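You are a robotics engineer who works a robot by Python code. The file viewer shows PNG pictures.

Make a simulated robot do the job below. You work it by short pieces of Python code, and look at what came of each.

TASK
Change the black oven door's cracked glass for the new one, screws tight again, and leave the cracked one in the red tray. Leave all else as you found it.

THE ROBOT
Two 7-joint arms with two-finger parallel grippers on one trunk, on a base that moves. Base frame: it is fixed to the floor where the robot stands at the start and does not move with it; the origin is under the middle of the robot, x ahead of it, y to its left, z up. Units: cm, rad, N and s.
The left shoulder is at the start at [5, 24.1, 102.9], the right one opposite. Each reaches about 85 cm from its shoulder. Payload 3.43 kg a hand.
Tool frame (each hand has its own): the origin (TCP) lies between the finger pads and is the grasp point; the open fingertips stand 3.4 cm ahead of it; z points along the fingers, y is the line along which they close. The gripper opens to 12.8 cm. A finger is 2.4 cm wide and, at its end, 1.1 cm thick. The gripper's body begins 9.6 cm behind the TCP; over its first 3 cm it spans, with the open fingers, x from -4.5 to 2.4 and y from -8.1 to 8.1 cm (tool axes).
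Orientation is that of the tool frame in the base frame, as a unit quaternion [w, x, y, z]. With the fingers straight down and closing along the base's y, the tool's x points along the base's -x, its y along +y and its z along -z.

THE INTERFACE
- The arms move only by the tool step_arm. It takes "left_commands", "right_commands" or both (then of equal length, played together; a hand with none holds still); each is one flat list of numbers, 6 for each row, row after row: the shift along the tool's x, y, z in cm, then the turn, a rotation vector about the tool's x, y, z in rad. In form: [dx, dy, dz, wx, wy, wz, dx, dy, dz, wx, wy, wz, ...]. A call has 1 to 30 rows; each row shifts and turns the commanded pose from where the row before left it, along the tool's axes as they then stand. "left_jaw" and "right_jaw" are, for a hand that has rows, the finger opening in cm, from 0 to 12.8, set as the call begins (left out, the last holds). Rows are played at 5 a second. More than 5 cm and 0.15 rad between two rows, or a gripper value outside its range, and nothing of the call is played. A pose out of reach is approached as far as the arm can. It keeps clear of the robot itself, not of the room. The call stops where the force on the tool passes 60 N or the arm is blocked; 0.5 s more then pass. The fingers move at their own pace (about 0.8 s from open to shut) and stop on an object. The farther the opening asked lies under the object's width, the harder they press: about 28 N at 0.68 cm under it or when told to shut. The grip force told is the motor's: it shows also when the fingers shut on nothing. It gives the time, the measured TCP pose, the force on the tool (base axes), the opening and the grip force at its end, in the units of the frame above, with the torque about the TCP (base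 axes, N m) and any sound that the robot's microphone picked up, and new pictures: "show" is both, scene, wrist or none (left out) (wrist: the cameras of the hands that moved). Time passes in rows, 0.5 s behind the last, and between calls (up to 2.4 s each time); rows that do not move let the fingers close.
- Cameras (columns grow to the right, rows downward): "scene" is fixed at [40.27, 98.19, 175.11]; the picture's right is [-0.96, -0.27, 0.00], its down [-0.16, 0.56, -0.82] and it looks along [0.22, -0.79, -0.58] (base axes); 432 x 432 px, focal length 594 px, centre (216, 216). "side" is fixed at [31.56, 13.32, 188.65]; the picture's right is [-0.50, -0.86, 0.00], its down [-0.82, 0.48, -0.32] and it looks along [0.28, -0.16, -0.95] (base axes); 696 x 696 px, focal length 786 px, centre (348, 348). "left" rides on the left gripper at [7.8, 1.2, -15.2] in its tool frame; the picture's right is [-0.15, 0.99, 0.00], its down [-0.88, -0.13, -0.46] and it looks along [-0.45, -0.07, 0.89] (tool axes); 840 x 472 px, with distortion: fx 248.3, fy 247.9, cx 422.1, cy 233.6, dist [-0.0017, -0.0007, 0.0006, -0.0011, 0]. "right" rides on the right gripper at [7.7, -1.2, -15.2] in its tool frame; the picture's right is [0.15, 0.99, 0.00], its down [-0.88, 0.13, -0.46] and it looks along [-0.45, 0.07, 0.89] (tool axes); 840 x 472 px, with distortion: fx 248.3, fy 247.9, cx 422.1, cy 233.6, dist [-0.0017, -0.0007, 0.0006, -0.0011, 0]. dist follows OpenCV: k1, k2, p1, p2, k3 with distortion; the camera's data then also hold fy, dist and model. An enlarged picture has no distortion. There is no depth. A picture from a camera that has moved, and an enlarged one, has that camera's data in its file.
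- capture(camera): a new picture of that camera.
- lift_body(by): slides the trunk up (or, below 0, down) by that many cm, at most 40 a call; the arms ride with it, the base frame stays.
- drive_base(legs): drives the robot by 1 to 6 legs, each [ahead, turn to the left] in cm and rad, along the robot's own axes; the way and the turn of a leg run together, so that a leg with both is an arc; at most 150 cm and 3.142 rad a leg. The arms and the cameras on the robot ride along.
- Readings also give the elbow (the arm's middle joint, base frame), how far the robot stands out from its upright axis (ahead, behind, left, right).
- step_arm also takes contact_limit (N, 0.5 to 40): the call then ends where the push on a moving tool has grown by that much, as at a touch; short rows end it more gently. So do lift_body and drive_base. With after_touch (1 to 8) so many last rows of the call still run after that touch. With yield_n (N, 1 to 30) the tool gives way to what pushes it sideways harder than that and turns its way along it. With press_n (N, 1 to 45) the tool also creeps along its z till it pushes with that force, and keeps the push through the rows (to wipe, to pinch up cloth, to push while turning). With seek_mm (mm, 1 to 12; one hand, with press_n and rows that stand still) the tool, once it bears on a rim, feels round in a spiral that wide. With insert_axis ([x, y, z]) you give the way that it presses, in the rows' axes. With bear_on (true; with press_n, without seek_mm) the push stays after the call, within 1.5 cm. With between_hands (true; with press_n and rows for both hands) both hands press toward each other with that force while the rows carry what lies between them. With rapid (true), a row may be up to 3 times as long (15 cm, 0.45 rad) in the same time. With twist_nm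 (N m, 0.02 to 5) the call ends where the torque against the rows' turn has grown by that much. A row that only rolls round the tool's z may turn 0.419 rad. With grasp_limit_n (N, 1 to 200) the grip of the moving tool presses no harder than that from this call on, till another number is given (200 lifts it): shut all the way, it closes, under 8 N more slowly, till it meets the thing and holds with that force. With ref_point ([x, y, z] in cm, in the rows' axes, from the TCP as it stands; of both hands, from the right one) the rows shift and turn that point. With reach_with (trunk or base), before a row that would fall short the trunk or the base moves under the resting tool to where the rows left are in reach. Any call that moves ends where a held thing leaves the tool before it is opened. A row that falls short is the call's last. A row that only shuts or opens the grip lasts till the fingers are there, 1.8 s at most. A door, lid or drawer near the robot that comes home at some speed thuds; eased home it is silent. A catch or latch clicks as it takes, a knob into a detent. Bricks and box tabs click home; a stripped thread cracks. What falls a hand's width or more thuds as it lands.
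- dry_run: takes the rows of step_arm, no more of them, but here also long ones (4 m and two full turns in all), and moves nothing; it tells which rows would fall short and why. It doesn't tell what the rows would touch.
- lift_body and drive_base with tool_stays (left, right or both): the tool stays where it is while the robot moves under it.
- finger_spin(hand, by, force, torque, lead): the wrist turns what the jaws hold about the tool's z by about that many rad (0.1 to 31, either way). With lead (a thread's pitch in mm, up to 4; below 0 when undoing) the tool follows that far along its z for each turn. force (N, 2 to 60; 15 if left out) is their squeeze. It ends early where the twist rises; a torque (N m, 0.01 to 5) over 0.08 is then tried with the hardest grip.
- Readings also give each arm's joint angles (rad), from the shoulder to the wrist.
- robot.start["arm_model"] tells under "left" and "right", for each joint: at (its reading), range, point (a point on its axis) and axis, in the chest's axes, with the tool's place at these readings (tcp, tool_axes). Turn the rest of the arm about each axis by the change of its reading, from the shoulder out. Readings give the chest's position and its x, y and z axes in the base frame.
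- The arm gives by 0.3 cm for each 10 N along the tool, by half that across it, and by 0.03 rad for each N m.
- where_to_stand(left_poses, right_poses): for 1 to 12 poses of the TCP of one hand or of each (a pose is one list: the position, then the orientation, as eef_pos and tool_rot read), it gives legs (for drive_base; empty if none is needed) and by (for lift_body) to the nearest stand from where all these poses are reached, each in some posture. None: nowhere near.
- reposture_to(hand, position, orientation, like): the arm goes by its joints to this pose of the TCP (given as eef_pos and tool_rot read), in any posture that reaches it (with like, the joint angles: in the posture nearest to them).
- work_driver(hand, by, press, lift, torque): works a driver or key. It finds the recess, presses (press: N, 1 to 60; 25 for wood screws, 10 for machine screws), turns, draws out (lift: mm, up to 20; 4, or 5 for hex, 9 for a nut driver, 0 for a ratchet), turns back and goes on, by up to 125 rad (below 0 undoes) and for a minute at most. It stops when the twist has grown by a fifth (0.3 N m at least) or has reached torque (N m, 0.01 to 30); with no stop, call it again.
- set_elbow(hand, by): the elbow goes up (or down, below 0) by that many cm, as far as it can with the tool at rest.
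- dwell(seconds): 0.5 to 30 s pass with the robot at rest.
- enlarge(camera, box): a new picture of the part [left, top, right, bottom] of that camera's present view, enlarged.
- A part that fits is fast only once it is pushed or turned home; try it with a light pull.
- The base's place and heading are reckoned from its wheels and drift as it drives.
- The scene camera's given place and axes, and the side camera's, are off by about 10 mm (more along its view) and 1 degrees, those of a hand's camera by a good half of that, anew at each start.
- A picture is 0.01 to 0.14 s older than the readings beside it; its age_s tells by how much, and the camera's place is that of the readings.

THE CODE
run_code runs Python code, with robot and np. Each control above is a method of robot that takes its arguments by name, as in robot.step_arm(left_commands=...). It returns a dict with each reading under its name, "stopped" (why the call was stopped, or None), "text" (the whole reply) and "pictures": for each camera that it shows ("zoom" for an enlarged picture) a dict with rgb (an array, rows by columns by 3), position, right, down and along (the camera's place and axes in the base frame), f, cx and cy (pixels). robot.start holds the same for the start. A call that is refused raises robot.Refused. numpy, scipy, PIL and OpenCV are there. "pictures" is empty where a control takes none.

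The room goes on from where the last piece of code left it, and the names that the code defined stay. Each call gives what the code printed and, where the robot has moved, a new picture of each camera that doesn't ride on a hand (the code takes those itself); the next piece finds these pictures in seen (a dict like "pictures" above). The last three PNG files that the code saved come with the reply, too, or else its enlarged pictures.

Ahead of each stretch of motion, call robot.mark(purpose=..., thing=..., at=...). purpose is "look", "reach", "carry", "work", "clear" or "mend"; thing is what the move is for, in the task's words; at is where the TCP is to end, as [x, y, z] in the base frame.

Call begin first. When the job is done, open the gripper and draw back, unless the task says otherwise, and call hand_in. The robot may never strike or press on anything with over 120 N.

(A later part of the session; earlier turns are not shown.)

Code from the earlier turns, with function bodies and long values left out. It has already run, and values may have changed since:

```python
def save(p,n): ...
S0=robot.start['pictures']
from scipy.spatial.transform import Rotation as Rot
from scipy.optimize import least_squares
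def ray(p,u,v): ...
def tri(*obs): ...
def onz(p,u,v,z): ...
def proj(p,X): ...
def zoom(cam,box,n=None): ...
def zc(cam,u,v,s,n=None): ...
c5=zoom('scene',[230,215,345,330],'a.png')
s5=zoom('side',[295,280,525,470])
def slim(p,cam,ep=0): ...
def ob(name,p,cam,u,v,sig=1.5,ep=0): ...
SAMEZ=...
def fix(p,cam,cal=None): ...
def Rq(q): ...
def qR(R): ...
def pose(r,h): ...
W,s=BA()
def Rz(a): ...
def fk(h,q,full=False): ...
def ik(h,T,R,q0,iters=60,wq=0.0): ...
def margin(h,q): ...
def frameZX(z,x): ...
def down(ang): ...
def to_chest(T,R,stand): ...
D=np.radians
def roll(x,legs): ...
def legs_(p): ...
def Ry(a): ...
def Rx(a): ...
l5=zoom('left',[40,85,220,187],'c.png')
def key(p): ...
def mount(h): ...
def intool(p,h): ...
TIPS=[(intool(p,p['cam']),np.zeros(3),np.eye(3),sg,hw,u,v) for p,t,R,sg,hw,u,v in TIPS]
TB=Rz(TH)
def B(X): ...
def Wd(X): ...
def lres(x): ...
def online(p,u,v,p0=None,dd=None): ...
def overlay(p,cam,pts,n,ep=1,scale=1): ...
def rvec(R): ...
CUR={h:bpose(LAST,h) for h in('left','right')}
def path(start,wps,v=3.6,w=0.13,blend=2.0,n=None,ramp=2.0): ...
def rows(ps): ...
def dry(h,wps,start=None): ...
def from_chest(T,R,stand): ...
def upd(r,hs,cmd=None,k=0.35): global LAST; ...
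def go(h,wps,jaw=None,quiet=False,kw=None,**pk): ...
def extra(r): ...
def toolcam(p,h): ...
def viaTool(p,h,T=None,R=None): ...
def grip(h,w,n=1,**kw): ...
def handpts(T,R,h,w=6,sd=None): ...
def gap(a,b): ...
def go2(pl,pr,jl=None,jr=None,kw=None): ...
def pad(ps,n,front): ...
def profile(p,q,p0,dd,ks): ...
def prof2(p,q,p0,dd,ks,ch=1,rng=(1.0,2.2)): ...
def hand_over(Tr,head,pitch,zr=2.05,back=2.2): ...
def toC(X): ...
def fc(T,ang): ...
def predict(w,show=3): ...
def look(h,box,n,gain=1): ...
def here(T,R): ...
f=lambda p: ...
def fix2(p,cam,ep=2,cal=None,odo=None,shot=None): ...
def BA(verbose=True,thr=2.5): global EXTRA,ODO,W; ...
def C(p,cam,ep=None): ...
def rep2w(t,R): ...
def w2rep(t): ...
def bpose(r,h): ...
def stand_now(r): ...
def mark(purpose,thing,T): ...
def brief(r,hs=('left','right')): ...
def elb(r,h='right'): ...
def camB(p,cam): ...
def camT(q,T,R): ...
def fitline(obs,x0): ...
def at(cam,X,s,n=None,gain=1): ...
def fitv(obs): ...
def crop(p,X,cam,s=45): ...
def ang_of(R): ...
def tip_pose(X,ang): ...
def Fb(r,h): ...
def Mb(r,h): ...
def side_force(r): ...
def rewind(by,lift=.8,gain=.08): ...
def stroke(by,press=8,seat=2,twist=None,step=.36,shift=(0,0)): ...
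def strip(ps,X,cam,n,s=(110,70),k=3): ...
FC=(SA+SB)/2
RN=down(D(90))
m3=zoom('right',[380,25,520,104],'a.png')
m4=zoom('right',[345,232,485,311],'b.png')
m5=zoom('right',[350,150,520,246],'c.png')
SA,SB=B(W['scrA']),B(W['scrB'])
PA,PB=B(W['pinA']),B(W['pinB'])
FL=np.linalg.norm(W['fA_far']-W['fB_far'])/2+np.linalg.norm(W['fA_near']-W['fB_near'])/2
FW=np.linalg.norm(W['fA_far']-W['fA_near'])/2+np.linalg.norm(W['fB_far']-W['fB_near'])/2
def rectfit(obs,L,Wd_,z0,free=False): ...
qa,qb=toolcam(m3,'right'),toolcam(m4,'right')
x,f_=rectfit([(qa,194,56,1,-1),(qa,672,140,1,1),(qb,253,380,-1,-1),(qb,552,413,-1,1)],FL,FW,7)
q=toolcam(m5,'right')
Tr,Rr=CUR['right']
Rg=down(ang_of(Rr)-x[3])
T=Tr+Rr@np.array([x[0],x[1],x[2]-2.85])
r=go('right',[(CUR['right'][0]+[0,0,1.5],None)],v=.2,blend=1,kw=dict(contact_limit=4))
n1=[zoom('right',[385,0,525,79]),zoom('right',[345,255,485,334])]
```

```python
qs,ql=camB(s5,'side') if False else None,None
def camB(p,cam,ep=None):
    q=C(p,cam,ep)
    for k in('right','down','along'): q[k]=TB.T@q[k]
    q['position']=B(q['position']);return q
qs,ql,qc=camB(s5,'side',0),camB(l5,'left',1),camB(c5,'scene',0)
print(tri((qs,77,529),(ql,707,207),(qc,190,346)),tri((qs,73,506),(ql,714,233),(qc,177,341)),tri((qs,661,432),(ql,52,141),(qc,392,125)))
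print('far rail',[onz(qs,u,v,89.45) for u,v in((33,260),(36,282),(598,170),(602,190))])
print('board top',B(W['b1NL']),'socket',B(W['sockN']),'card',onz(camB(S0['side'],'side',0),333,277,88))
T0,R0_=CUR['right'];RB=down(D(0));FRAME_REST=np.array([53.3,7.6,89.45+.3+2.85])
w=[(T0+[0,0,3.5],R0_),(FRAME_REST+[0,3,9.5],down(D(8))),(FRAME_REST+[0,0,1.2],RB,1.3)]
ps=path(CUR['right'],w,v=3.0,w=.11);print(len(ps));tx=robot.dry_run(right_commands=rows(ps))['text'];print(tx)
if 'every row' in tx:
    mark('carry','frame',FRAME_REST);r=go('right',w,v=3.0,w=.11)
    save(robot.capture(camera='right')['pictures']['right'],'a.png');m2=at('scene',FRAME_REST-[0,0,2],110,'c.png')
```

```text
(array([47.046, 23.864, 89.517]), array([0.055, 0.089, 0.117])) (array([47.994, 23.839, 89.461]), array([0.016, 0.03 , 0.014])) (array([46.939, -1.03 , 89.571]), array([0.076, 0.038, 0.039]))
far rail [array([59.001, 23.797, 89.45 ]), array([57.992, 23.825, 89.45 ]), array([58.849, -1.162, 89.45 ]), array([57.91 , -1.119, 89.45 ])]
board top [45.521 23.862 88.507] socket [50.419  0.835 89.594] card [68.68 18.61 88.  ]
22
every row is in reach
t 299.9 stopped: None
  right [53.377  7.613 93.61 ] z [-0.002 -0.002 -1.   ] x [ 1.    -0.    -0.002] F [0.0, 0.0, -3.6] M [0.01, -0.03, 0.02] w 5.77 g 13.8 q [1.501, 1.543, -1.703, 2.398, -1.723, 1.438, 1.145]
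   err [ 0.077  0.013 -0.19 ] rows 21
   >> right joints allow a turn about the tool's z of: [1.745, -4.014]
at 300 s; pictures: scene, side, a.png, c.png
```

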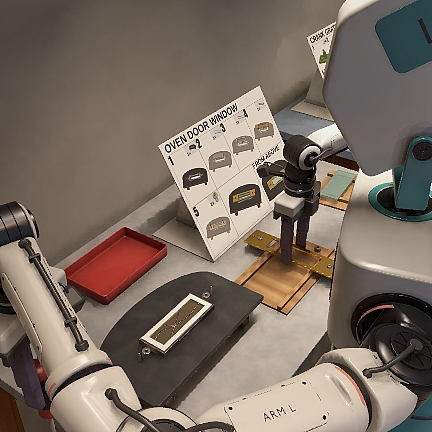

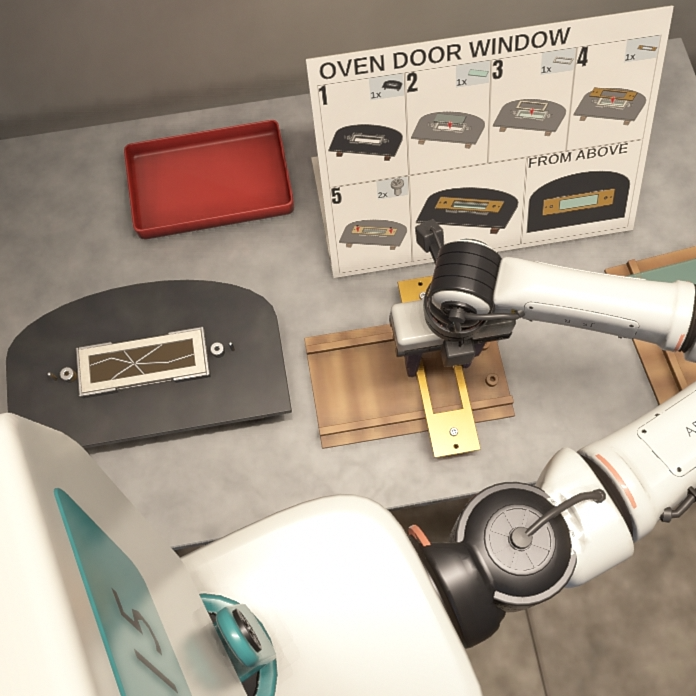

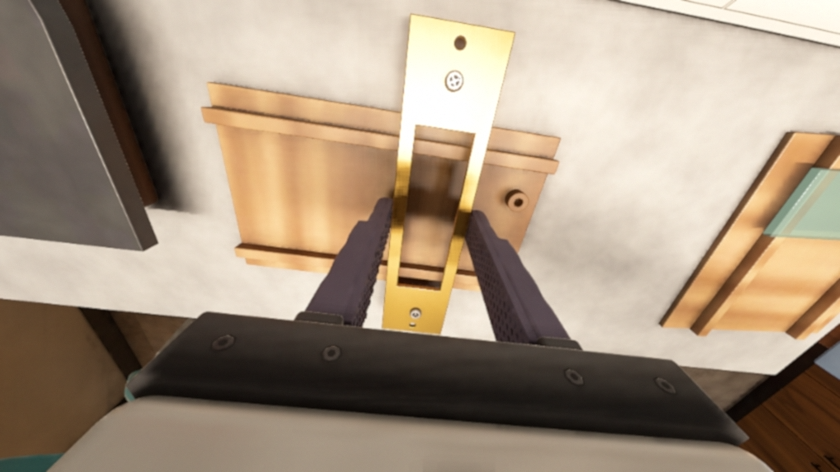

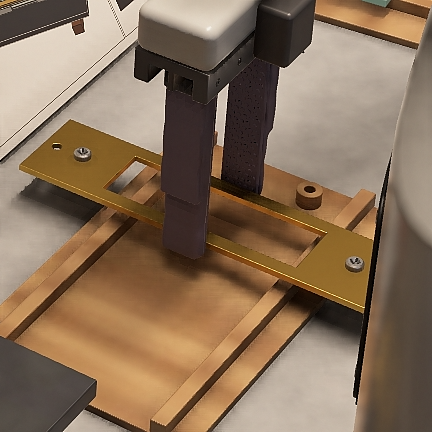

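```python
r=go('right',[(CUR['right'][0]-[0,0,1.6],None)],v=.2,blend=1,kw=dict(contact_limit=2.5))
d1=at('side',FC+[0,5.5,-1],116,'a.png');d2=at('side',FC+[0,-5.5,-1],116,'b.png');d3=at('scene',FC+[0,0,-1],90,'c.png')
```

```text
t 301.9 stopped: stopped in row 8 (right hand): the force on the tool changed by as much as was asked; the commanded pose now lies on the row's line, as far along as the tool got
  right [53.427  7.707 92.72 ] z [-0.002 -0.002 -1.   ] x [ 1.    -0.    -0.002] F [-0.1, -0.1, -2.7] M [0.03, -0.04, 0.03] w 5.77 g 14.3 q [1.477, 1.534, -1.717, 2.393, -1.752, 1.414, 1.152]
   err [0.1   0.103 0.587] rows 9
   >> right joints allow a turn about the tool's z of: [1.745, -4.014]
   >> stopped in row 8 (right hand): the force on the tool changed by as much as was asked; the commanded pose now lies on the row's line, as far along as the tool got
at 302 s; pictures: scene, side, a.png, b.png, c.png
```

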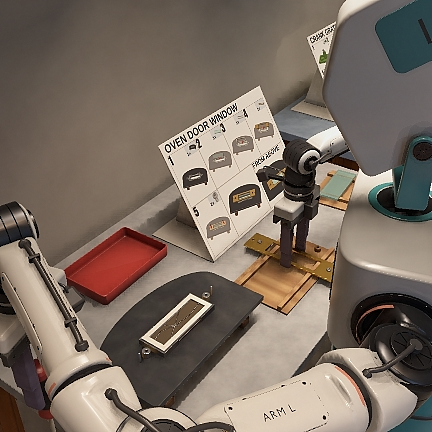

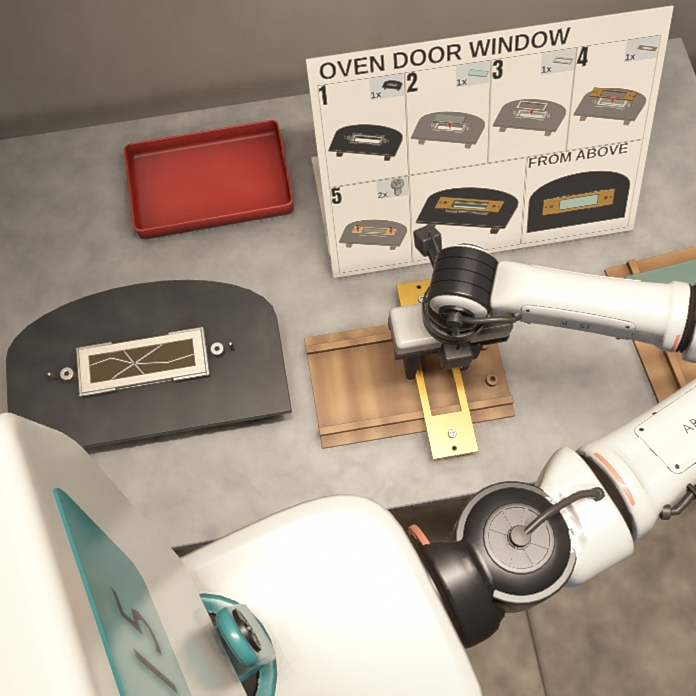

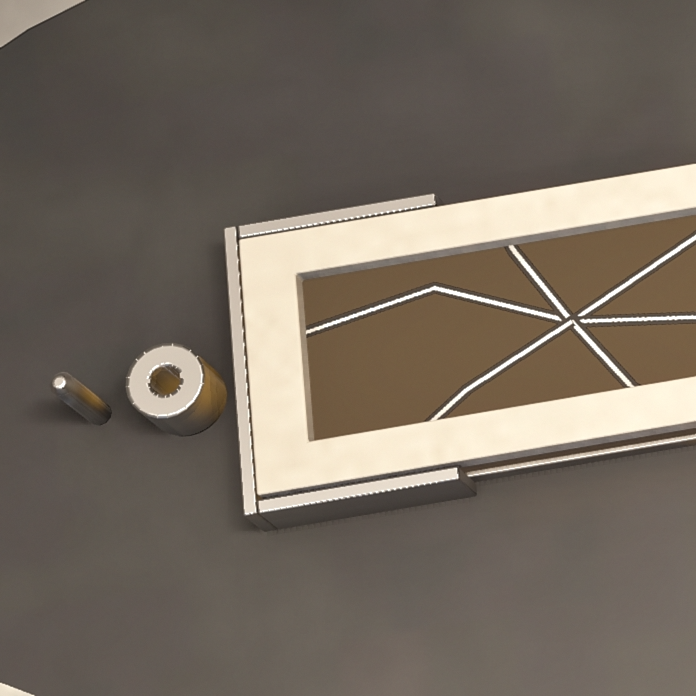

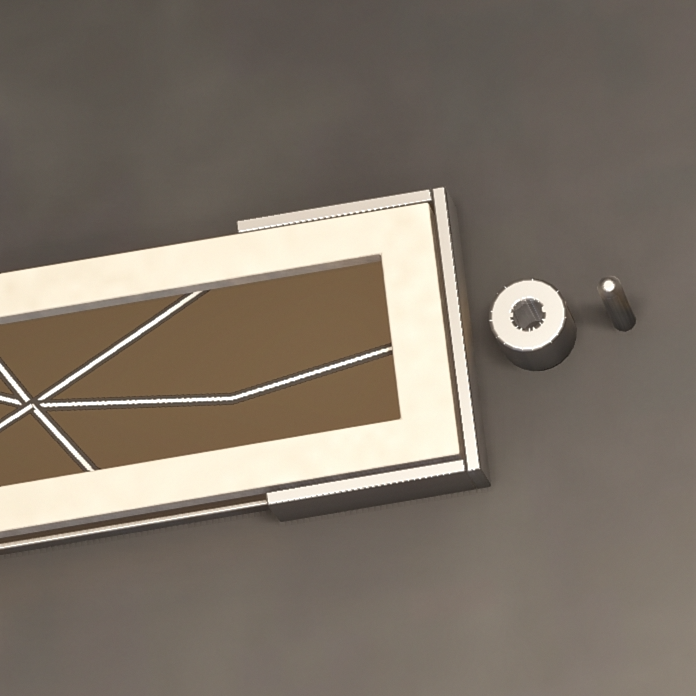

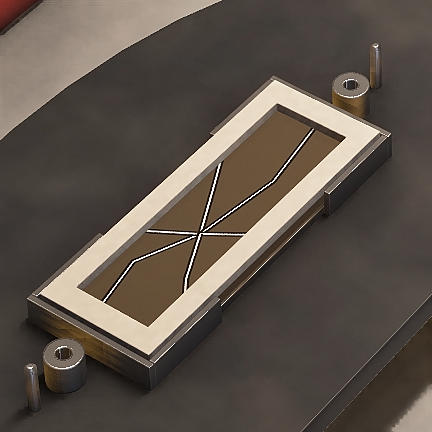

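```python
for n,l in {'gkAf':[(d1,240,241),(d3,39,292)],'gkAn':[(d1,259,494),(d3,151,353)],'gkBf':[(d2,429,203),(d3,275,79)],'gkBn':[(d2,458,453),(d3,378,133)],
 'wAf':[(d1,225,228),(d3,27,298)],'wAn':[(d1,246,514),(d3,149,366)],'wBf':[(d2,443,188),(d3,274,76)],'wBn':[(d2,480,469),(d3,390,133)],
 'bossA':[(d1,166,381),(d3,64,352)],'bossB':[(d2,528,315),(d3,350,85)]}.items():
    for p,u,v in l: ob(n,p,'scene' if p is d3 else 'side',u,v,1.5,3)
    W[n]=tri(*[(C(p,'scene' if p is d3 else 'side'),u,v) for p,u,v in l])[0];print(n,B(W[n]))
SAMEZ+=[['wAf','wAn','wBf','wBn'],['bossA','bossB']]
print('gasket inner',tri((camB(d1,'side'),296,274),(camB(d3,'scene'),77,286))[0],'crack',tri((camB(d1,'side'),571,320),(camB(d3,'scene'),199,233))[0],'pin foot',tri((camB(d1,'side'),98,412),(camB(d3,'scene'),34,407))[0])
FRAME_REST_POSE=CUR['right'];T0,R0_=CUR['right']
mark('clear','frame',T0+[0,0,5]);r=grip('right',7.4)
fr0=zoom('right',[330,0,560,130],'b.png')
mark('reach','gasket',[FC[0],FC[1],98.3])
w=[(T0+[0,0,4],R0_),(T0+[0,5,10],down(D(15))),(np.array([58.62,41,103.5]),RN),(np.array([58.62,43.83,101.5]),RN)]
r=go('right',w,v=3.8,w=.14)
m3=zoom('right',[370,55,530,145],'a.png');m4=zoom('right',[350,225,490,304],'c.png')
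```

```text
gkAf [61.312 51.32  95.23 ]
gkAn [55.796 51.254 95.264]
gkBf [61.355 36.327 95.218]
gkBn [55.938 36.374 95.08 ]
wAf [61.701 51.662 94.986]
wAn [55.55  51.63  95.015]
wBf [61.685 36.023 95.011]
wBn [55.579 35.994 94.971]
bossA [58.589 53.017 95.107]
bossB [58.658 34.632 95.026]
gasket inner [60.363 50.225 95.227] crack [58.593 44.895 94.752] pin foot [58.637 54.86  93.731]
t 302.9 stopped: None
  right [53.178  7.739 92.73 ] z [-0.002 -0.002 -1.   ] x [ 1.     0.002 -0.002] F [-0.4, 0.4, 0.2] M [0.03, 0.0, 0.0] w 7.37 g 0.0 q [1.475, 1.536, -1.717, 2.396, -1.754, 1.412, 1.154]
   >> right joints allow a turn about the tool's z of: [1.745, -4.014]
t 306.5 stopped: None
  right [ 58.557  43.77  101.48 ] z [ 0.001 -0.003 -1.   ] x [ 0.007  1.    -0.003] F [-0.2, 0.2, 0.9] M [0.0, 0.0, -0.02] w 7.37 g 0.2 q [1.618, 0.234, -1.536, 1.604, -1.525, 1.618, 0.087]
   err [-0.063 -0.06  -0.02 ] rows 16
   >> right joints allow a turn about the tool's z of: [2.967, -2.967]
at 306 s; pictures: scene, side, b.png, a.png, c.png
```

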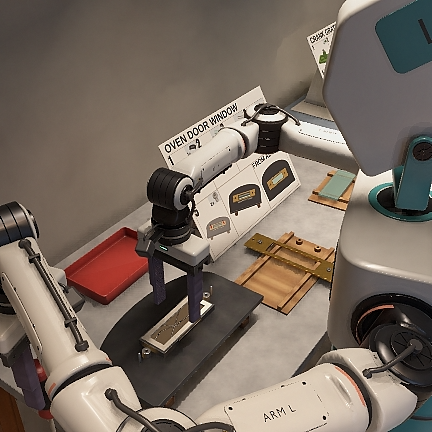

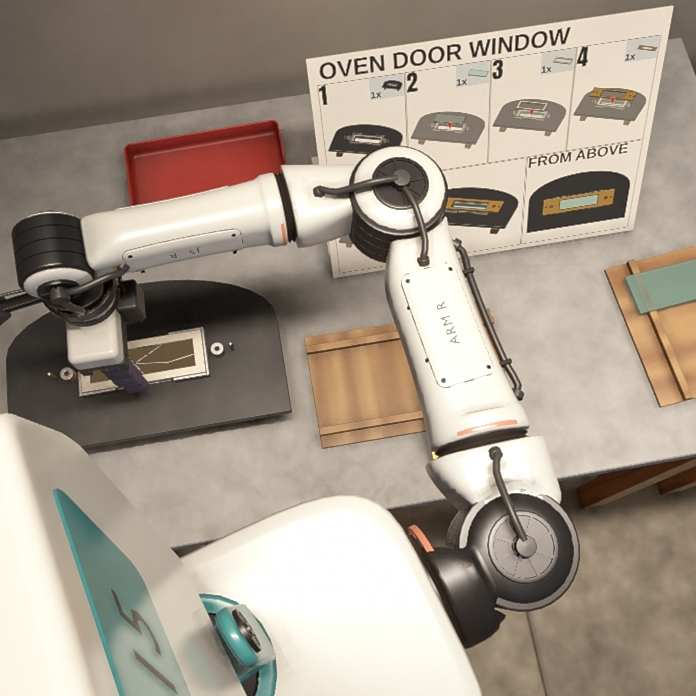

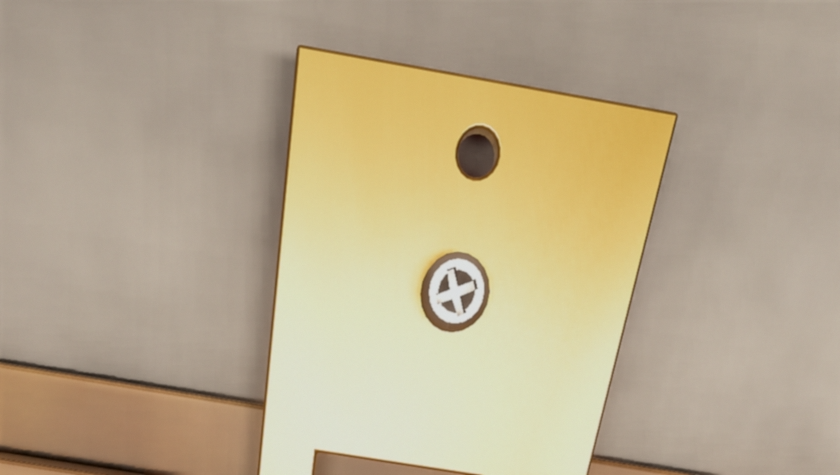

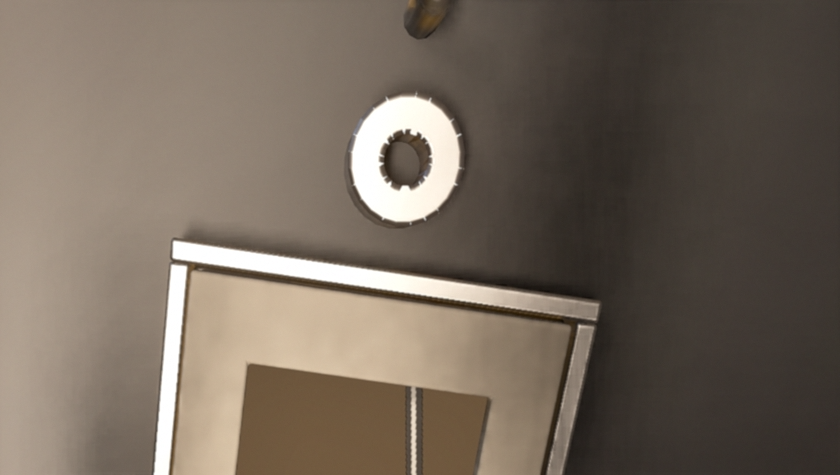

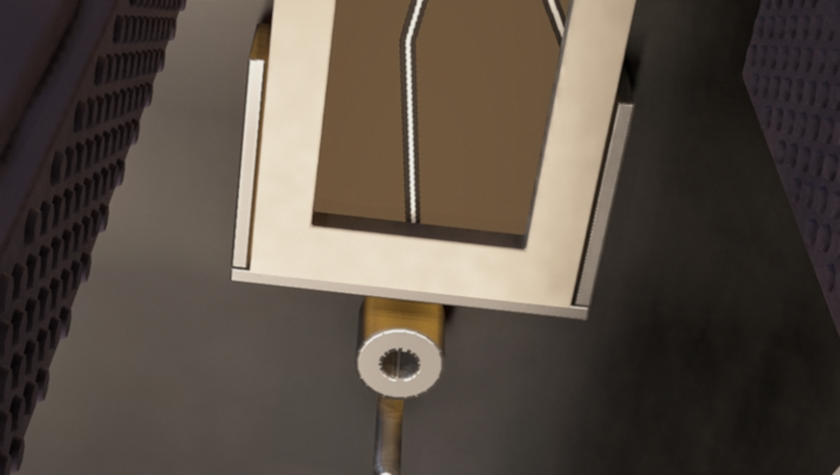

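```python
for n,p,u,v in(('wAn',m3,172,239),('wAf',m3,600,302),('bossA',m3,406,160),('gkAn',m3,191,270),('gkAf',m3,573,322),('wBn',m4,232,279),('wBf',m4,587,319),('bossB',m4,400,364),('gkBn',m4,252,267),('gkBf',m4,572,305)): ob(n,p,'right',u,v,1.5,3)
SAMEZ.append(['gkAf','gkAn','gkBf','gkBn'])
s=BA()
for n in('wAn','wAf','wBn','wBf','gkAn','gkAf','gkBn','gkBf','bossA','bossB','crack','doorNR'): print(n,B(W[n]))
def dims(a,b,c,d): return (np.linalg.norm(W[a]-W[c])+np.linalg.norm(W[b]-W[d]))/2,(np.linalg.norm(W[a]-W[b])+np.linalg.norm(W[c]-W[d]))/2
WL,WW=dims('wAn','wAf','wBn','wBf');GL,GW=dims('gkAn','gkAf','gkBn','gkBf');print(WL,WW,GL,GW,dims('gFL','gNL','gFR','gNR'))
qa,qb=toolcam(m3,'right'),toolcam(m4,'right')
xw,f_=rectfit([(qa,172,239,1,-1),(qa,600,302,1,1),(qb,232,279,-1,-1),(qb,587,319,-1,1)],WL,WW,6.5);print('pocket',xw,f_)
xg,f_=rectfit([(qa,191,270,1,-1),(qa,573,322,1,1),(qb,252,267,-1,-1),(qb,572,305,-1,1)],GL,GW,6.3);print('gasket',xg,f_)
print(CUR['right'][0])
```

```text
side [ 0.077 -0.289 -0.679] [-0.168 -0.523  2.251]
scene [ 0.807 -0.72   0.036] [ 0.503 -1.4   -0.546]
left [-0.172 -0.454  0.04 ] [-0.11   0.288  0.393]
right [-0.205 -0.721  0.239] [-0.304 -0.432  0.793]
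odo [-0.244  0.803 -0.016 -0.813  1.038  0.015 -0.813  1.068  0.014] extra [1.138 0.097]
  res gNL scene 0 [-0.329  2.963]
  res gFR left 0 [ 3.442 -0.008]
  res gNL right 1 [-3.36   0.509]
wAn [55.535 51.632 95.03 ]
wAf [61.696 51.647 95.029]
wBn [55.561 35.996 95.022]
wBf [61.713 36.014 95.039]
gkAn [55.847 51.283 95.187]
gkAf [61.337 51.335 95.175]
gkBn [55.903 36.387 95.165]
gkBf [61.384 36.34  95.173]
bossA [58.615 53.006 95.094]
bossB [58.631 34.627 95.094]
crack [58.537 44.853 94.752]
doorNR [49.733 26.866 93.69 ]
15.634920501726931 6.155903111881827 14.94532596176306 5.485943026899416 (np.float64(15.182454556221739), np.float64(5.463070999950948))
pocket [ 0.016 -0.012  6.427 -0.008  0.   ] [ 0.139  0.169 -0.014 -0.189 -0.146  0.191 -0.007 -0.173  0.097]
gasket [ 0.035 -0.021  6.297 -0.01   0.002] [ 0.386 -1.491 -0.652  1.281  0.19   1.395  0.119 -1.133  0.444]
[ 58.598  43.809 101.493]
at 306 s; pictures: none, as the robot has not moved
```

```python
Tr,Rr=CUR['right'];Rg=Rr@Rz(-.008);T=Tr+Rr@np.array([.02,-.015,3.24])
mark('reach','gasket',T)
r=go('right',[(T,Rg)],v=1.2,jaw=6.7,kw=dict(contact_limit=3))
if not r['stopped']:
    r=grip('right',0,grasp_limit_n=8);GASKET_HOME=CUR['right']
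    gk0=[zoom('right',[365,40,535,136]),zoom('right',[345,240,485,319])]
    mark('carry','gasket',T+[0,0,1.5])
    r=go('right',[(CUR['right'][0]+[0,0,1.5],None)],v=.3,blend=1,kw=dict(contact_limit=3))
    gk1=[zoom('right',[365,40,535,136],'a.png'),zoom('right',[345,240,485,319],'b.png')];m2=at('scene',FC+[0,0,0],100,'c.png')
```

```text
t 308.5 stopped: None
  right [58.566 43.837 98.26 ] z [-0.004  0.005 -1.   ] x [-0.002  1.     0.005] F [0.4, -1.7, -0.1] M [-0.01, 0.01, 0.03] w 6.69 g 0.0 q [1.566, 0.239, -1.569, 1.611, -1.573, 1.566, 0.077]
   err [-0.017  0.011  0.007] rows 5
   >> right joints allow a turn about the tool's z of: [2.793, -2.967]
t 309.9 stopped: None
  right [58.594 43.848 98.26 ] z [-0.004  0.005 -1.   ] x [-0.002  1.     0.005] F [-0.5, 0.1, 0.1] M [0.0, 0.01, 0.02] w 5.45 g 5.9 q [1.566, 0.239, -1.569, 1.609, -1.573, 1.566, 0.075]
   >> right joints allow a turn about the tool's z of: [2.793, -2.967]
t 311.4 stopped: None
  right [58.621 43.89  99.74 ] z [-0.004  0.005 -1.   ] x [-0.002  1.     0.005] F [-1.0, 0.7, 0.7] M [0.01, 0.04, 0.0] w 5.45 g 5.7 q [1.588, 0.239, -1.552, 1.609, -1.552, 1.588, 0.077]
   err [ 0.041  0.058 -0.016] rows 6
   >> right joints allow a turn about the tool's z of: [2.967, -2.967]
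at 311 s; pictures: scene, side, a.png, b.png, c.png
```

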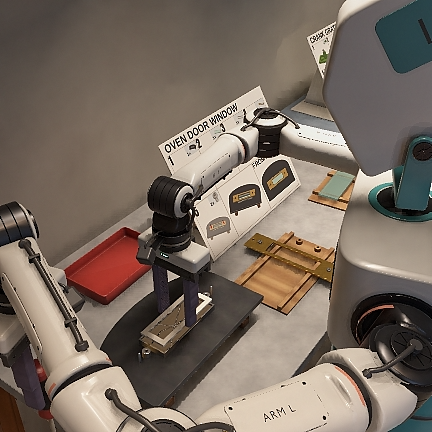

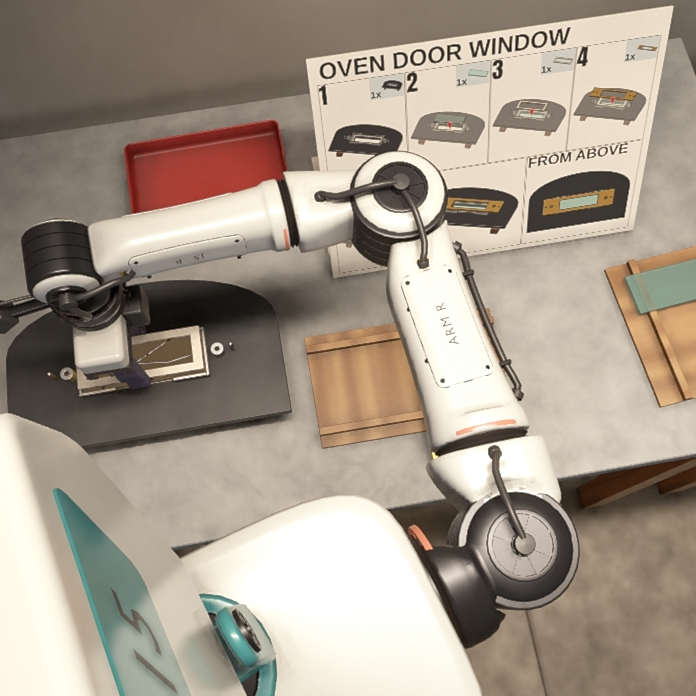

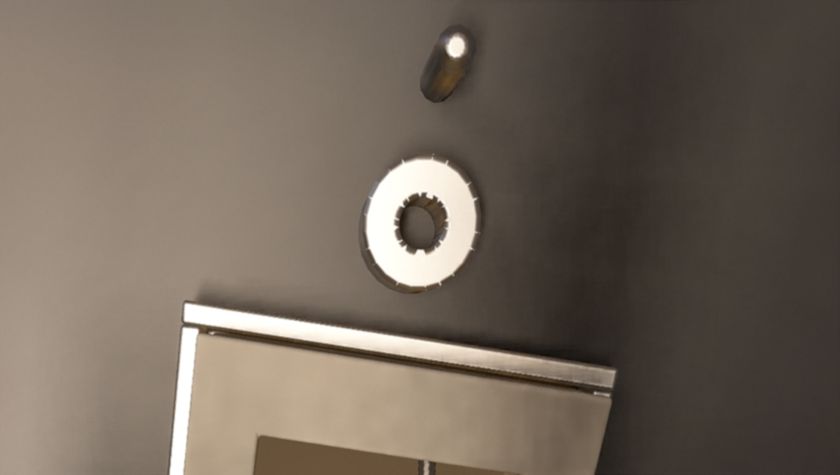

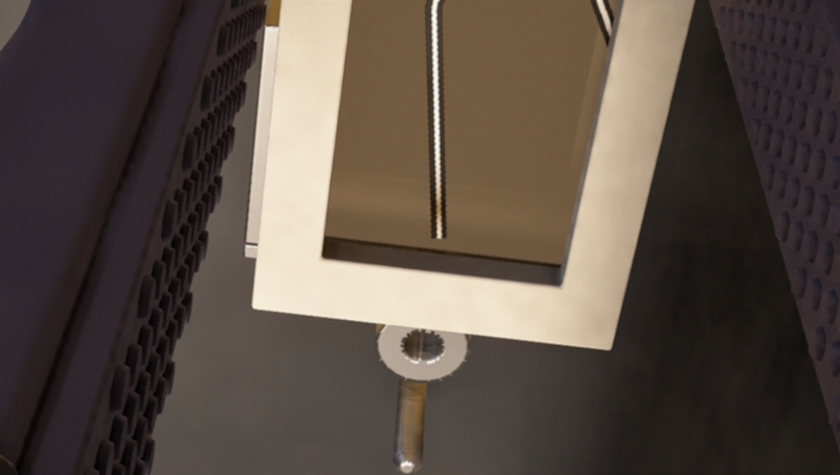

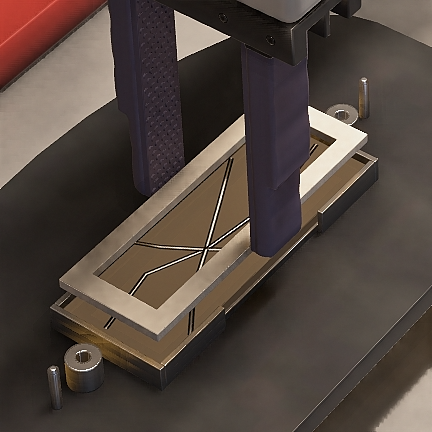

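```python
T0,R0_=CUR['right'];GASKET_REST=np.array([53.0,17.2,92.97])
mark('carry','gasket',GASKET_REST)
w=[(T0+[0,0,2.5],R0_),(GASKET_REST+[0,2,8.5],down(D(6))),(GASKET_REST+[0,0,.6],RB,1.3)]
r=go('right',w,v=3.0,w=.12)
if not r['stopped']:
    r=go('right',[(CUR['right'][0]-[0,0,.9],None)],v=.15,blend=1,kw=dict(contact_limit=2))
    save(robot.capture(camera='right')['pictures']['right'],'b.png')
d1=at('side',FC+[0,5.5,-1],116,'a.png');d2=at('side',FC+[0,-5.5,-1],116);d3=at('scene',FC+[0,0,-1],90,'c.png')
```

```text
t 315.5 stopped: None
  right [53.    17.268 93.57 ] z [ 0.    -0.002 -1.   ] x [1.    0.007 0.   ] F [-0.1, -0.2, -0.2] M [-0.01, 0.0, -0.01] w 5.45 g 5.3 q [1.47, 1.164, -1.669, 2.382, -1.737, 1.471, 1.503]
   err [0.    0.068 0.   ] rows 19
   >> right joints allow a turn about the tool's z of: [1.396, -4.538]
t 317.2 stopped: stopped in row 6 (right hand): the force on the tool changed by as much as was asked; the commanded pose now lies on the row's line, as far along as the tool got
  right [53.025 17.149 93.21 ] z [-0.002 -0.    -1.   ] x [ 1.     0.    -0.002] F [0.1, -0.6, -0.1] M [-0.03, -0.02, 0.04] w 5.45 g 6.0 q [1.459, 1.164, -1.672, 2.381, -1.751, 1.464, 1.508]
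   err [ 0.025 -0.075  0.54 ] rows 8
   >> right joints allow a turn about the tool's z of: [1.396, -4.538]
   >> stopped in row 6 (right hand): the force on the tool changed by as much as was asked; the commanded pose now lies on the row's line, as far along as the tool got
at 317 s; pictures: scene, side, b.png, a.png, c.png
```

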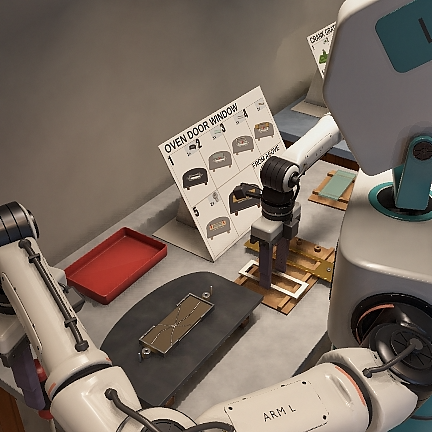

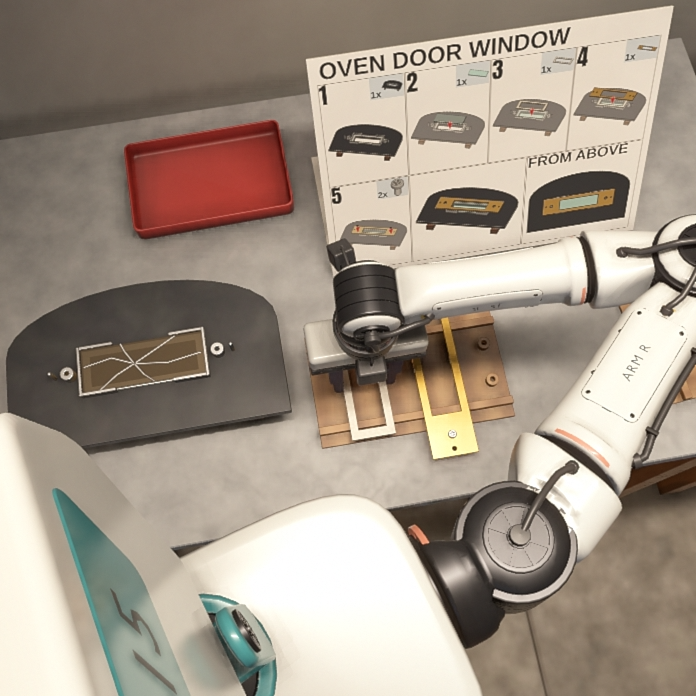

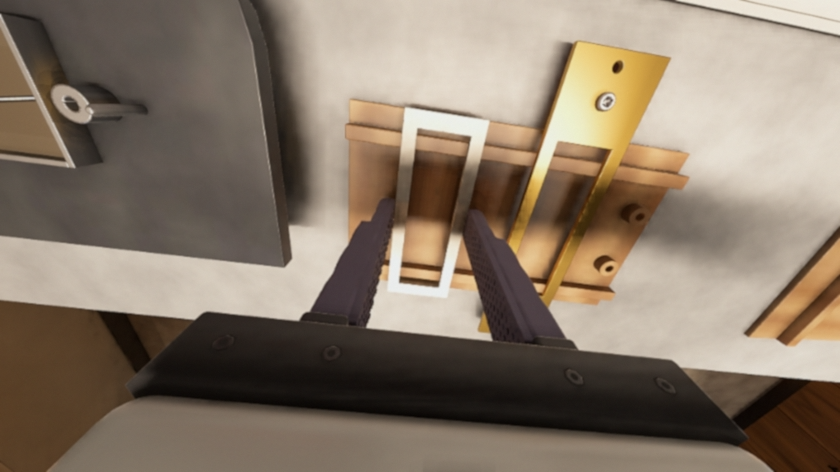

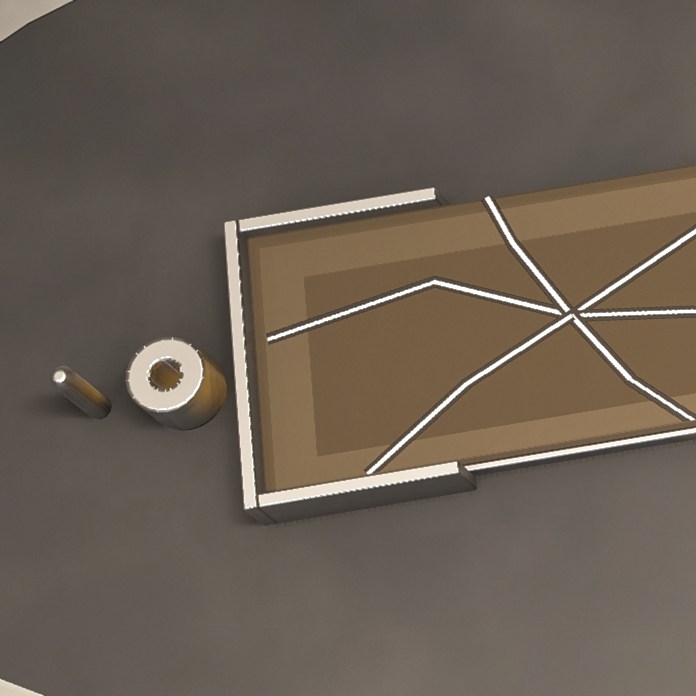

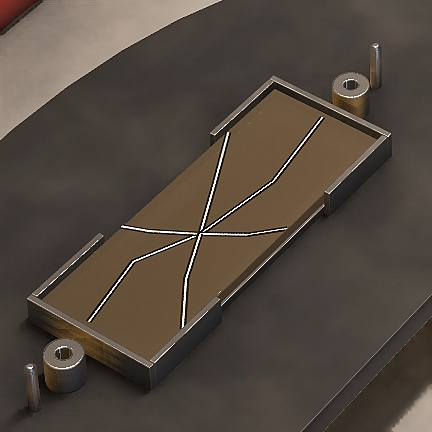

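```python
qs,qc=camB(d1,'side'),camB(d3,'scene')
def fitline_v(obs,x0):
    def f(x):
        r=[]
        for q,u,v in obs:
            o,e=ray(q,u,v);n=np.cross(e,[0,1,0]);r.append((o-np.array([x[0],44,x[1]]))@n/np.linalg.norm(n))
        return r
    s=least_squares(f,x0);return s.x,s.fun
print('ledge line',fitline_v([(qs,472,470),(qs,690,432),(qc,223,301),(qc,323,207)],[55.8,94.3]))
print('on planes',onz(qs,472,470,94.3),onz(qc,223,301,94.3),onz(qc,323,207,94.3),'glass near top edge',onz(qc,288,229,94.72),onz(qs,694,419,94.72),'far',onz(qc,121,226,94.72))
GASKET_REST_POSE=CUR['right'];T0,R0_=CUR['right']
mark('clear','gasket',T0+[0,0,5]);r=grip('right',7.0)
gr0=zoom('right',[360,90,530,186],'b.png')
mark('reach','cracked glass',[FC[0],FC[1],97.8])
Tg,Rg=GASKET_HOME
w=[(T0+[0,0,5],R0_),(T0+[0,3,9.5],down(D(15))),(Tg+[0,-3,4.5],Rg),(Tg+[0,0,1.7],Rg)]
r=go('right',w,v=3.8,w=.14)
m3=zoom('right',[365,40,535,136],'a.png');m4=zoom('right',[345,190,505,319],'c.png')
```

```text
ledge line (array([55.852, 94.158]), array([-0.018,  0.018,  0.04 , -0.041]))
on planes [55.786 47.263 94.3  ] [55.81  46.886 94.3  ] [55.715 40.499 94.3  ] glass near top edge [55.853 42.633 94.72 ] [55.946 42.635 94.72 ] far [61.429 46.362 94.72 ]
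t 317.9 stopped: None
  right [53.025 17.149 93.2  ] z [-0.002 -0.    -1.   ] x [ 1.     0.    -0.002] F [-0.2, 0.4, -0.3] M [0.0, 0.02, -0.01] w 6.94 g 0.1 q [1.459, 1.164, -1.672, 2.381, -1.751, 1.464, 1.508]
   >> right joints allow a turn about the tool's z of: [1.396, -4.538]
t 321.6 stopped: None
  right [58.449 43.781 99.8  ] z [ 0.001 -0.003 -1.   ] x [-0.008  1.    -0.003] F [0.3, 0.0, -0.6] M [0.01, -0.04, -0.02] w 6.94 g 0.0 q [1.587, 0.234, -1.539, 1.609, -1.553, 1.609, 0.079]
   err [-0.131 -0.052 -0.156] rows 16
   >> right joints allow a turn about the tool's z of: [2.967, -2.967]
at 322 s; pictures: scene, side, b.png, a.png, c.png
```

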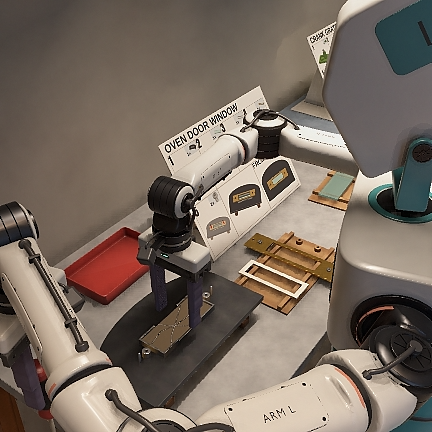

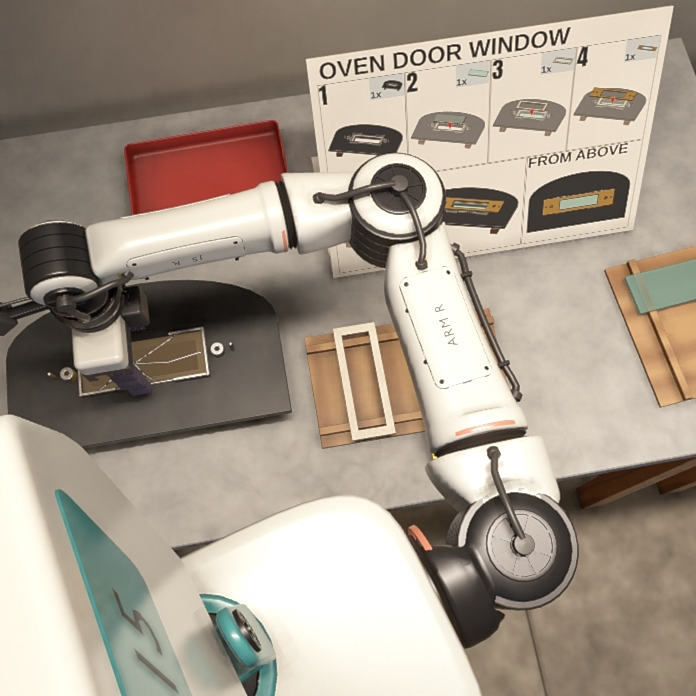

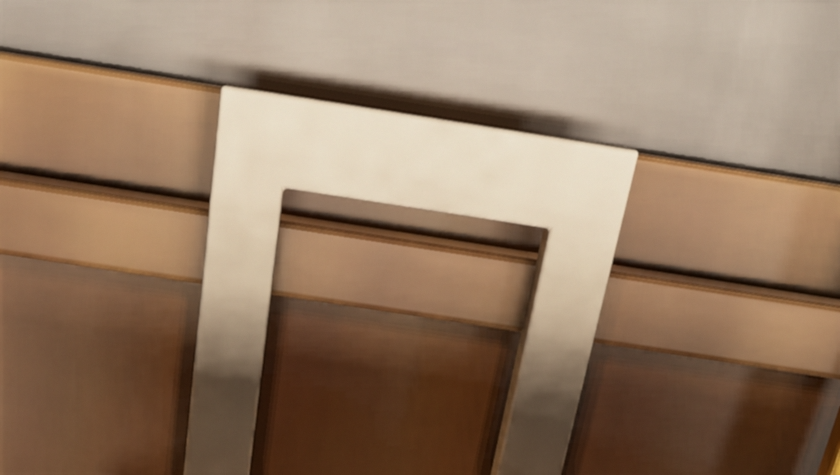

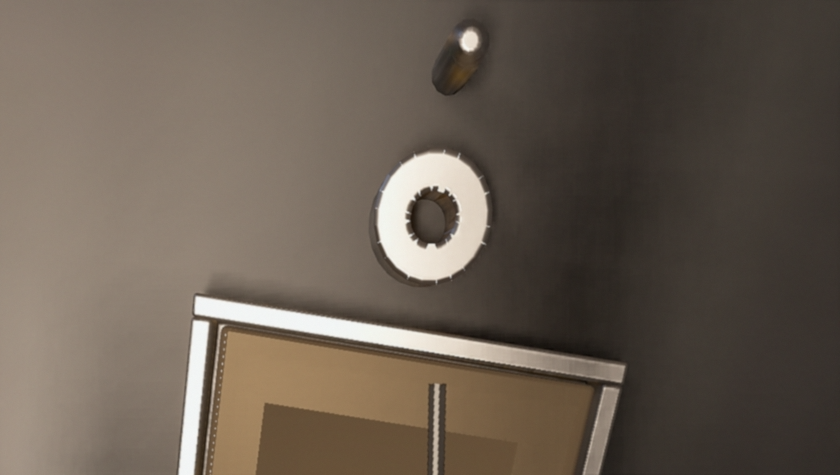

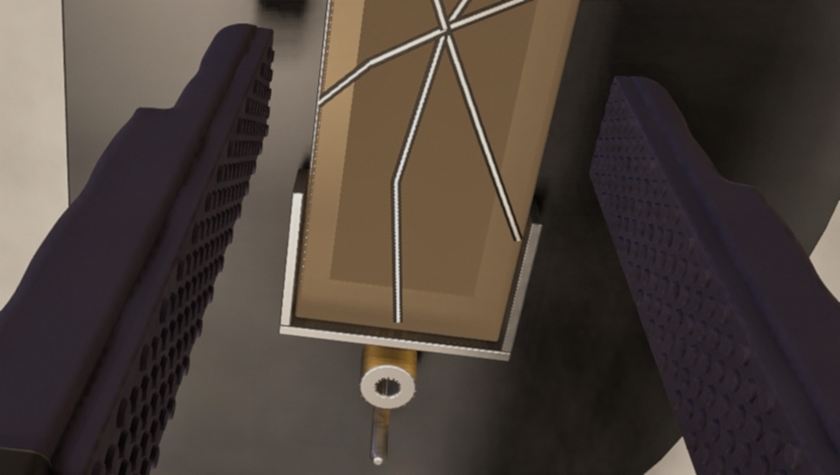

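```python
def pocket(pa,pb,pts,z0=4.7):
    qa,qb=toolcam(pa,'right'),toolcam(pb,'right')
    x,f_=rectfit([(qa,*pts[0],1,-1),(qa,*pts[1],1,1),(qb,*pts[2],-1,-1),(qb,*pts[3],-1,1)],WL,WW,z0);print('pocket',x,np.abs(f_).max());return x
xw=pocket(m3,m4,[(195,294),(626,364),(280,332),(509,360)])
Tr,Rr=CUR['right'];Rg=Rr@Rz(xw[3]);T=Tr+Rr@np.array([xw[0],xw[1],xw[2]-2.76]);print(T)
mark('reach','cracked glass',T)
r=go('right',[(T,Rg)],v=1.0,kw=dict(contact_limit=3))
if not r['stopped']:
    r=grip('right',0,grasp_limit_n=9);GLASS_HOME=CUR['right']
    gl0=[zoom('right',[365,40,535,136]),zoom('right',[345,240,485,319])];save(gl0[0],'a.png')
    mark('carry','cracked glass',T+[0,0,1.5])
    r=go('right',[(CUR['right'][0]+[0,0,1.5],None)],v=.3,blend=1,kw=dict(contact_limit=4))
    gl1=[zoom('right',[365,40,535,136]),zoom('right',[345,240,485,319],'b.png')];m2=at('scene',FC+[0,0,0],100,'c.png')
```

```text
pocket [0.034 0.109 4.906 0.005 0.001] 0.2955364284606503
[58.641 43.849 97.755]
t 323.2 stopped: None
  right [58.615 43.877 97.91 ] z [ 0.004 -0.001 -1.   ] x [-0.005  1.    -0.001] F [0.8, 0.7, 0.7] M [-0.03, -0.04, -0.01] w 6.94 g 0.0 q [1.555, 0.232, -1.564, 1.602, -1.587, 1.578, 0.073]
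   err [-0.026  0.029  0.155] rows 5
   >> right joints allow a turn about the tool's z of: [2.967, -2.967]
t 324.8 stopped: None
  right [58.588 43.835 97.91 ] z [ 0.007  0.003 -1.   ] x [0.001 1.    0.003] F [-0.9, 0.3, -0.7] M [0.09, 0.04, 0.0] w 5.49 g 7.4 q [1.555, 0.236, -1.564, 1.609, -1.59, 1.574, 0.084]
   >> right joints allow a turn about the tool's z of: [2.967, -2.967]
t 326.4 stopped: None
  right [58.687 43.884 99.23 ] z [ 0.004 -0.001 -1.   ] x [ 0.001  1.    -0.001] F [0.8, 0.4, -1.6] M [0.01, -0.02, 0.02] w 5.49 g 7.7 q [1.576, 0.236, -1.545, 1.607, -1.569, 1.597, 0.082]
   err [ 0.062  0.029 -0.094] rows 6
   >> right joints allow a turn about the tool's z of: [2.793, -2.967]
at 326 s; pictures: scene, side, a.png, b.png, c.png
```

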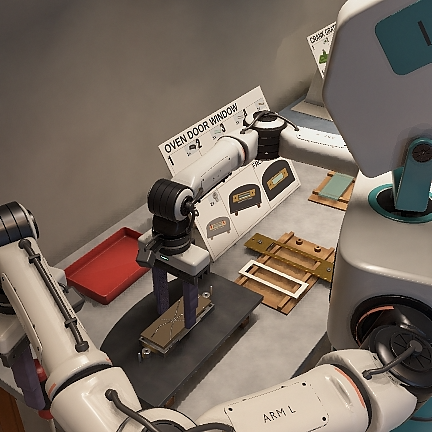

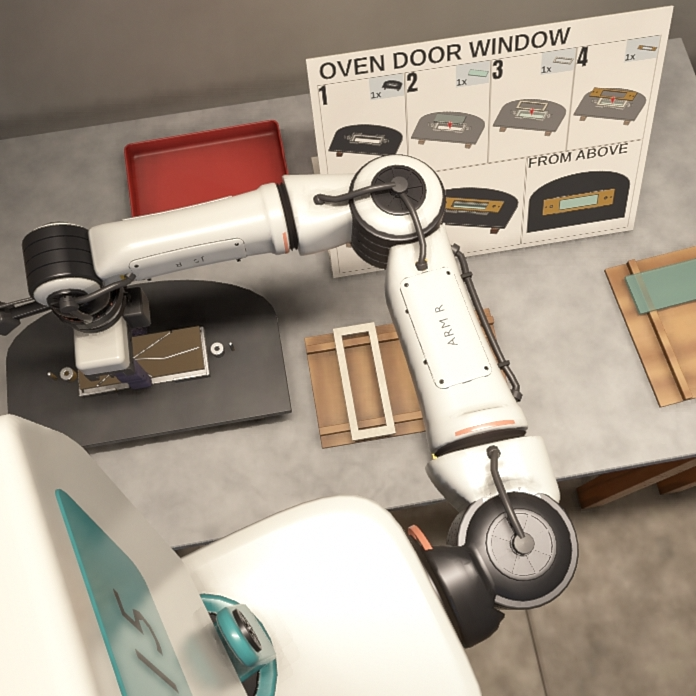

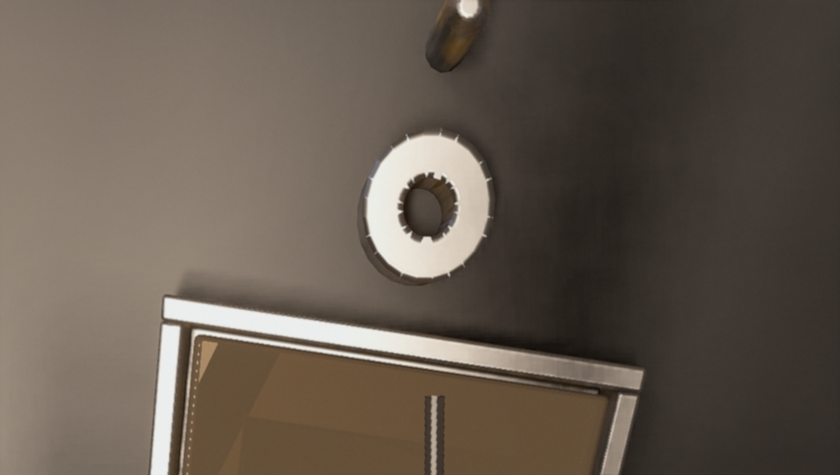

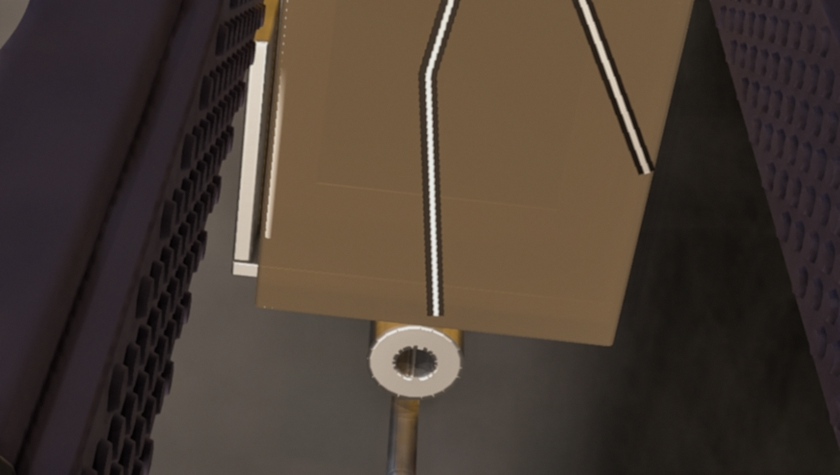

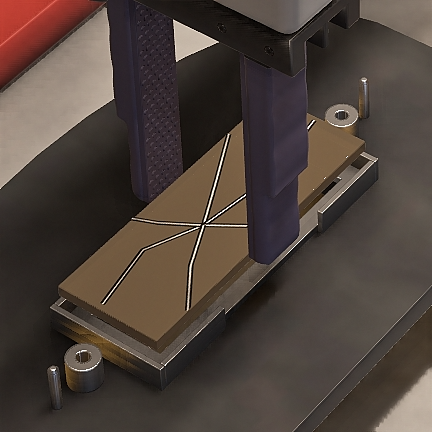

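```python
print([B(W[n]) for n in('trayNL','trayNR','trayFL','trayFR')])
T0,R0_=CUR['right'];RT=Ry(D(-5))@down(D(91));TT=np.array([84.9,32.2,92.0])
w=[(T0+[0,0,2.5],R0_),(np.array([76,35,102]),RT),(TT+[-.3,0,6],RT),(TT+[0,0,.8],RT,1.4)]
ps=path(CUR['right'],w+[(TT-[0,0,.5],RT)],v=3.2);tx=robot.dry_run(right_commands=rows(ps))['text'];print(tx)
if 'every row' in tx:
    mark('carry','cracked glass',TT);r=go('right',w,v=3.2);elb(r)
    save(robot.capture(camera='right')['pictures']['right'],'b.png');m2=at('scene',TT-[0,0,2],120,'c.png')
    d1=at('side',FC+[0,0,-1],190,'a.png')
```

```text
[array([78.834, 43.854, 91.047]), array([79.344, 22.488, 91.046]), array([92.167, 44.112, 91.048]), array([92.534, 22.681, 91.046])]
every row is in reach
t 329.7 stopped: None
  right [85.09 32.01 92.86] z [ 0.088  0.001 -0.996] x [-0.016  1.    -0.   ] F [0.6, 1.1, -0.7] M [0.01, 0.0, 0.03] w 5.49 g 7.6 q [1.478, 0.218, -1.569, 0.635, -1.667, 1.419, -0.883]
   err [ 0.19 -0.19  0.06] rows 15
   >> right joints allow a turn about the tool's z of: [3.84, -2.094]
elbow [ 58.821  13.994 118.98 ]
at 330 s; pictures: scene, side, b.png, c.png, a.png
```

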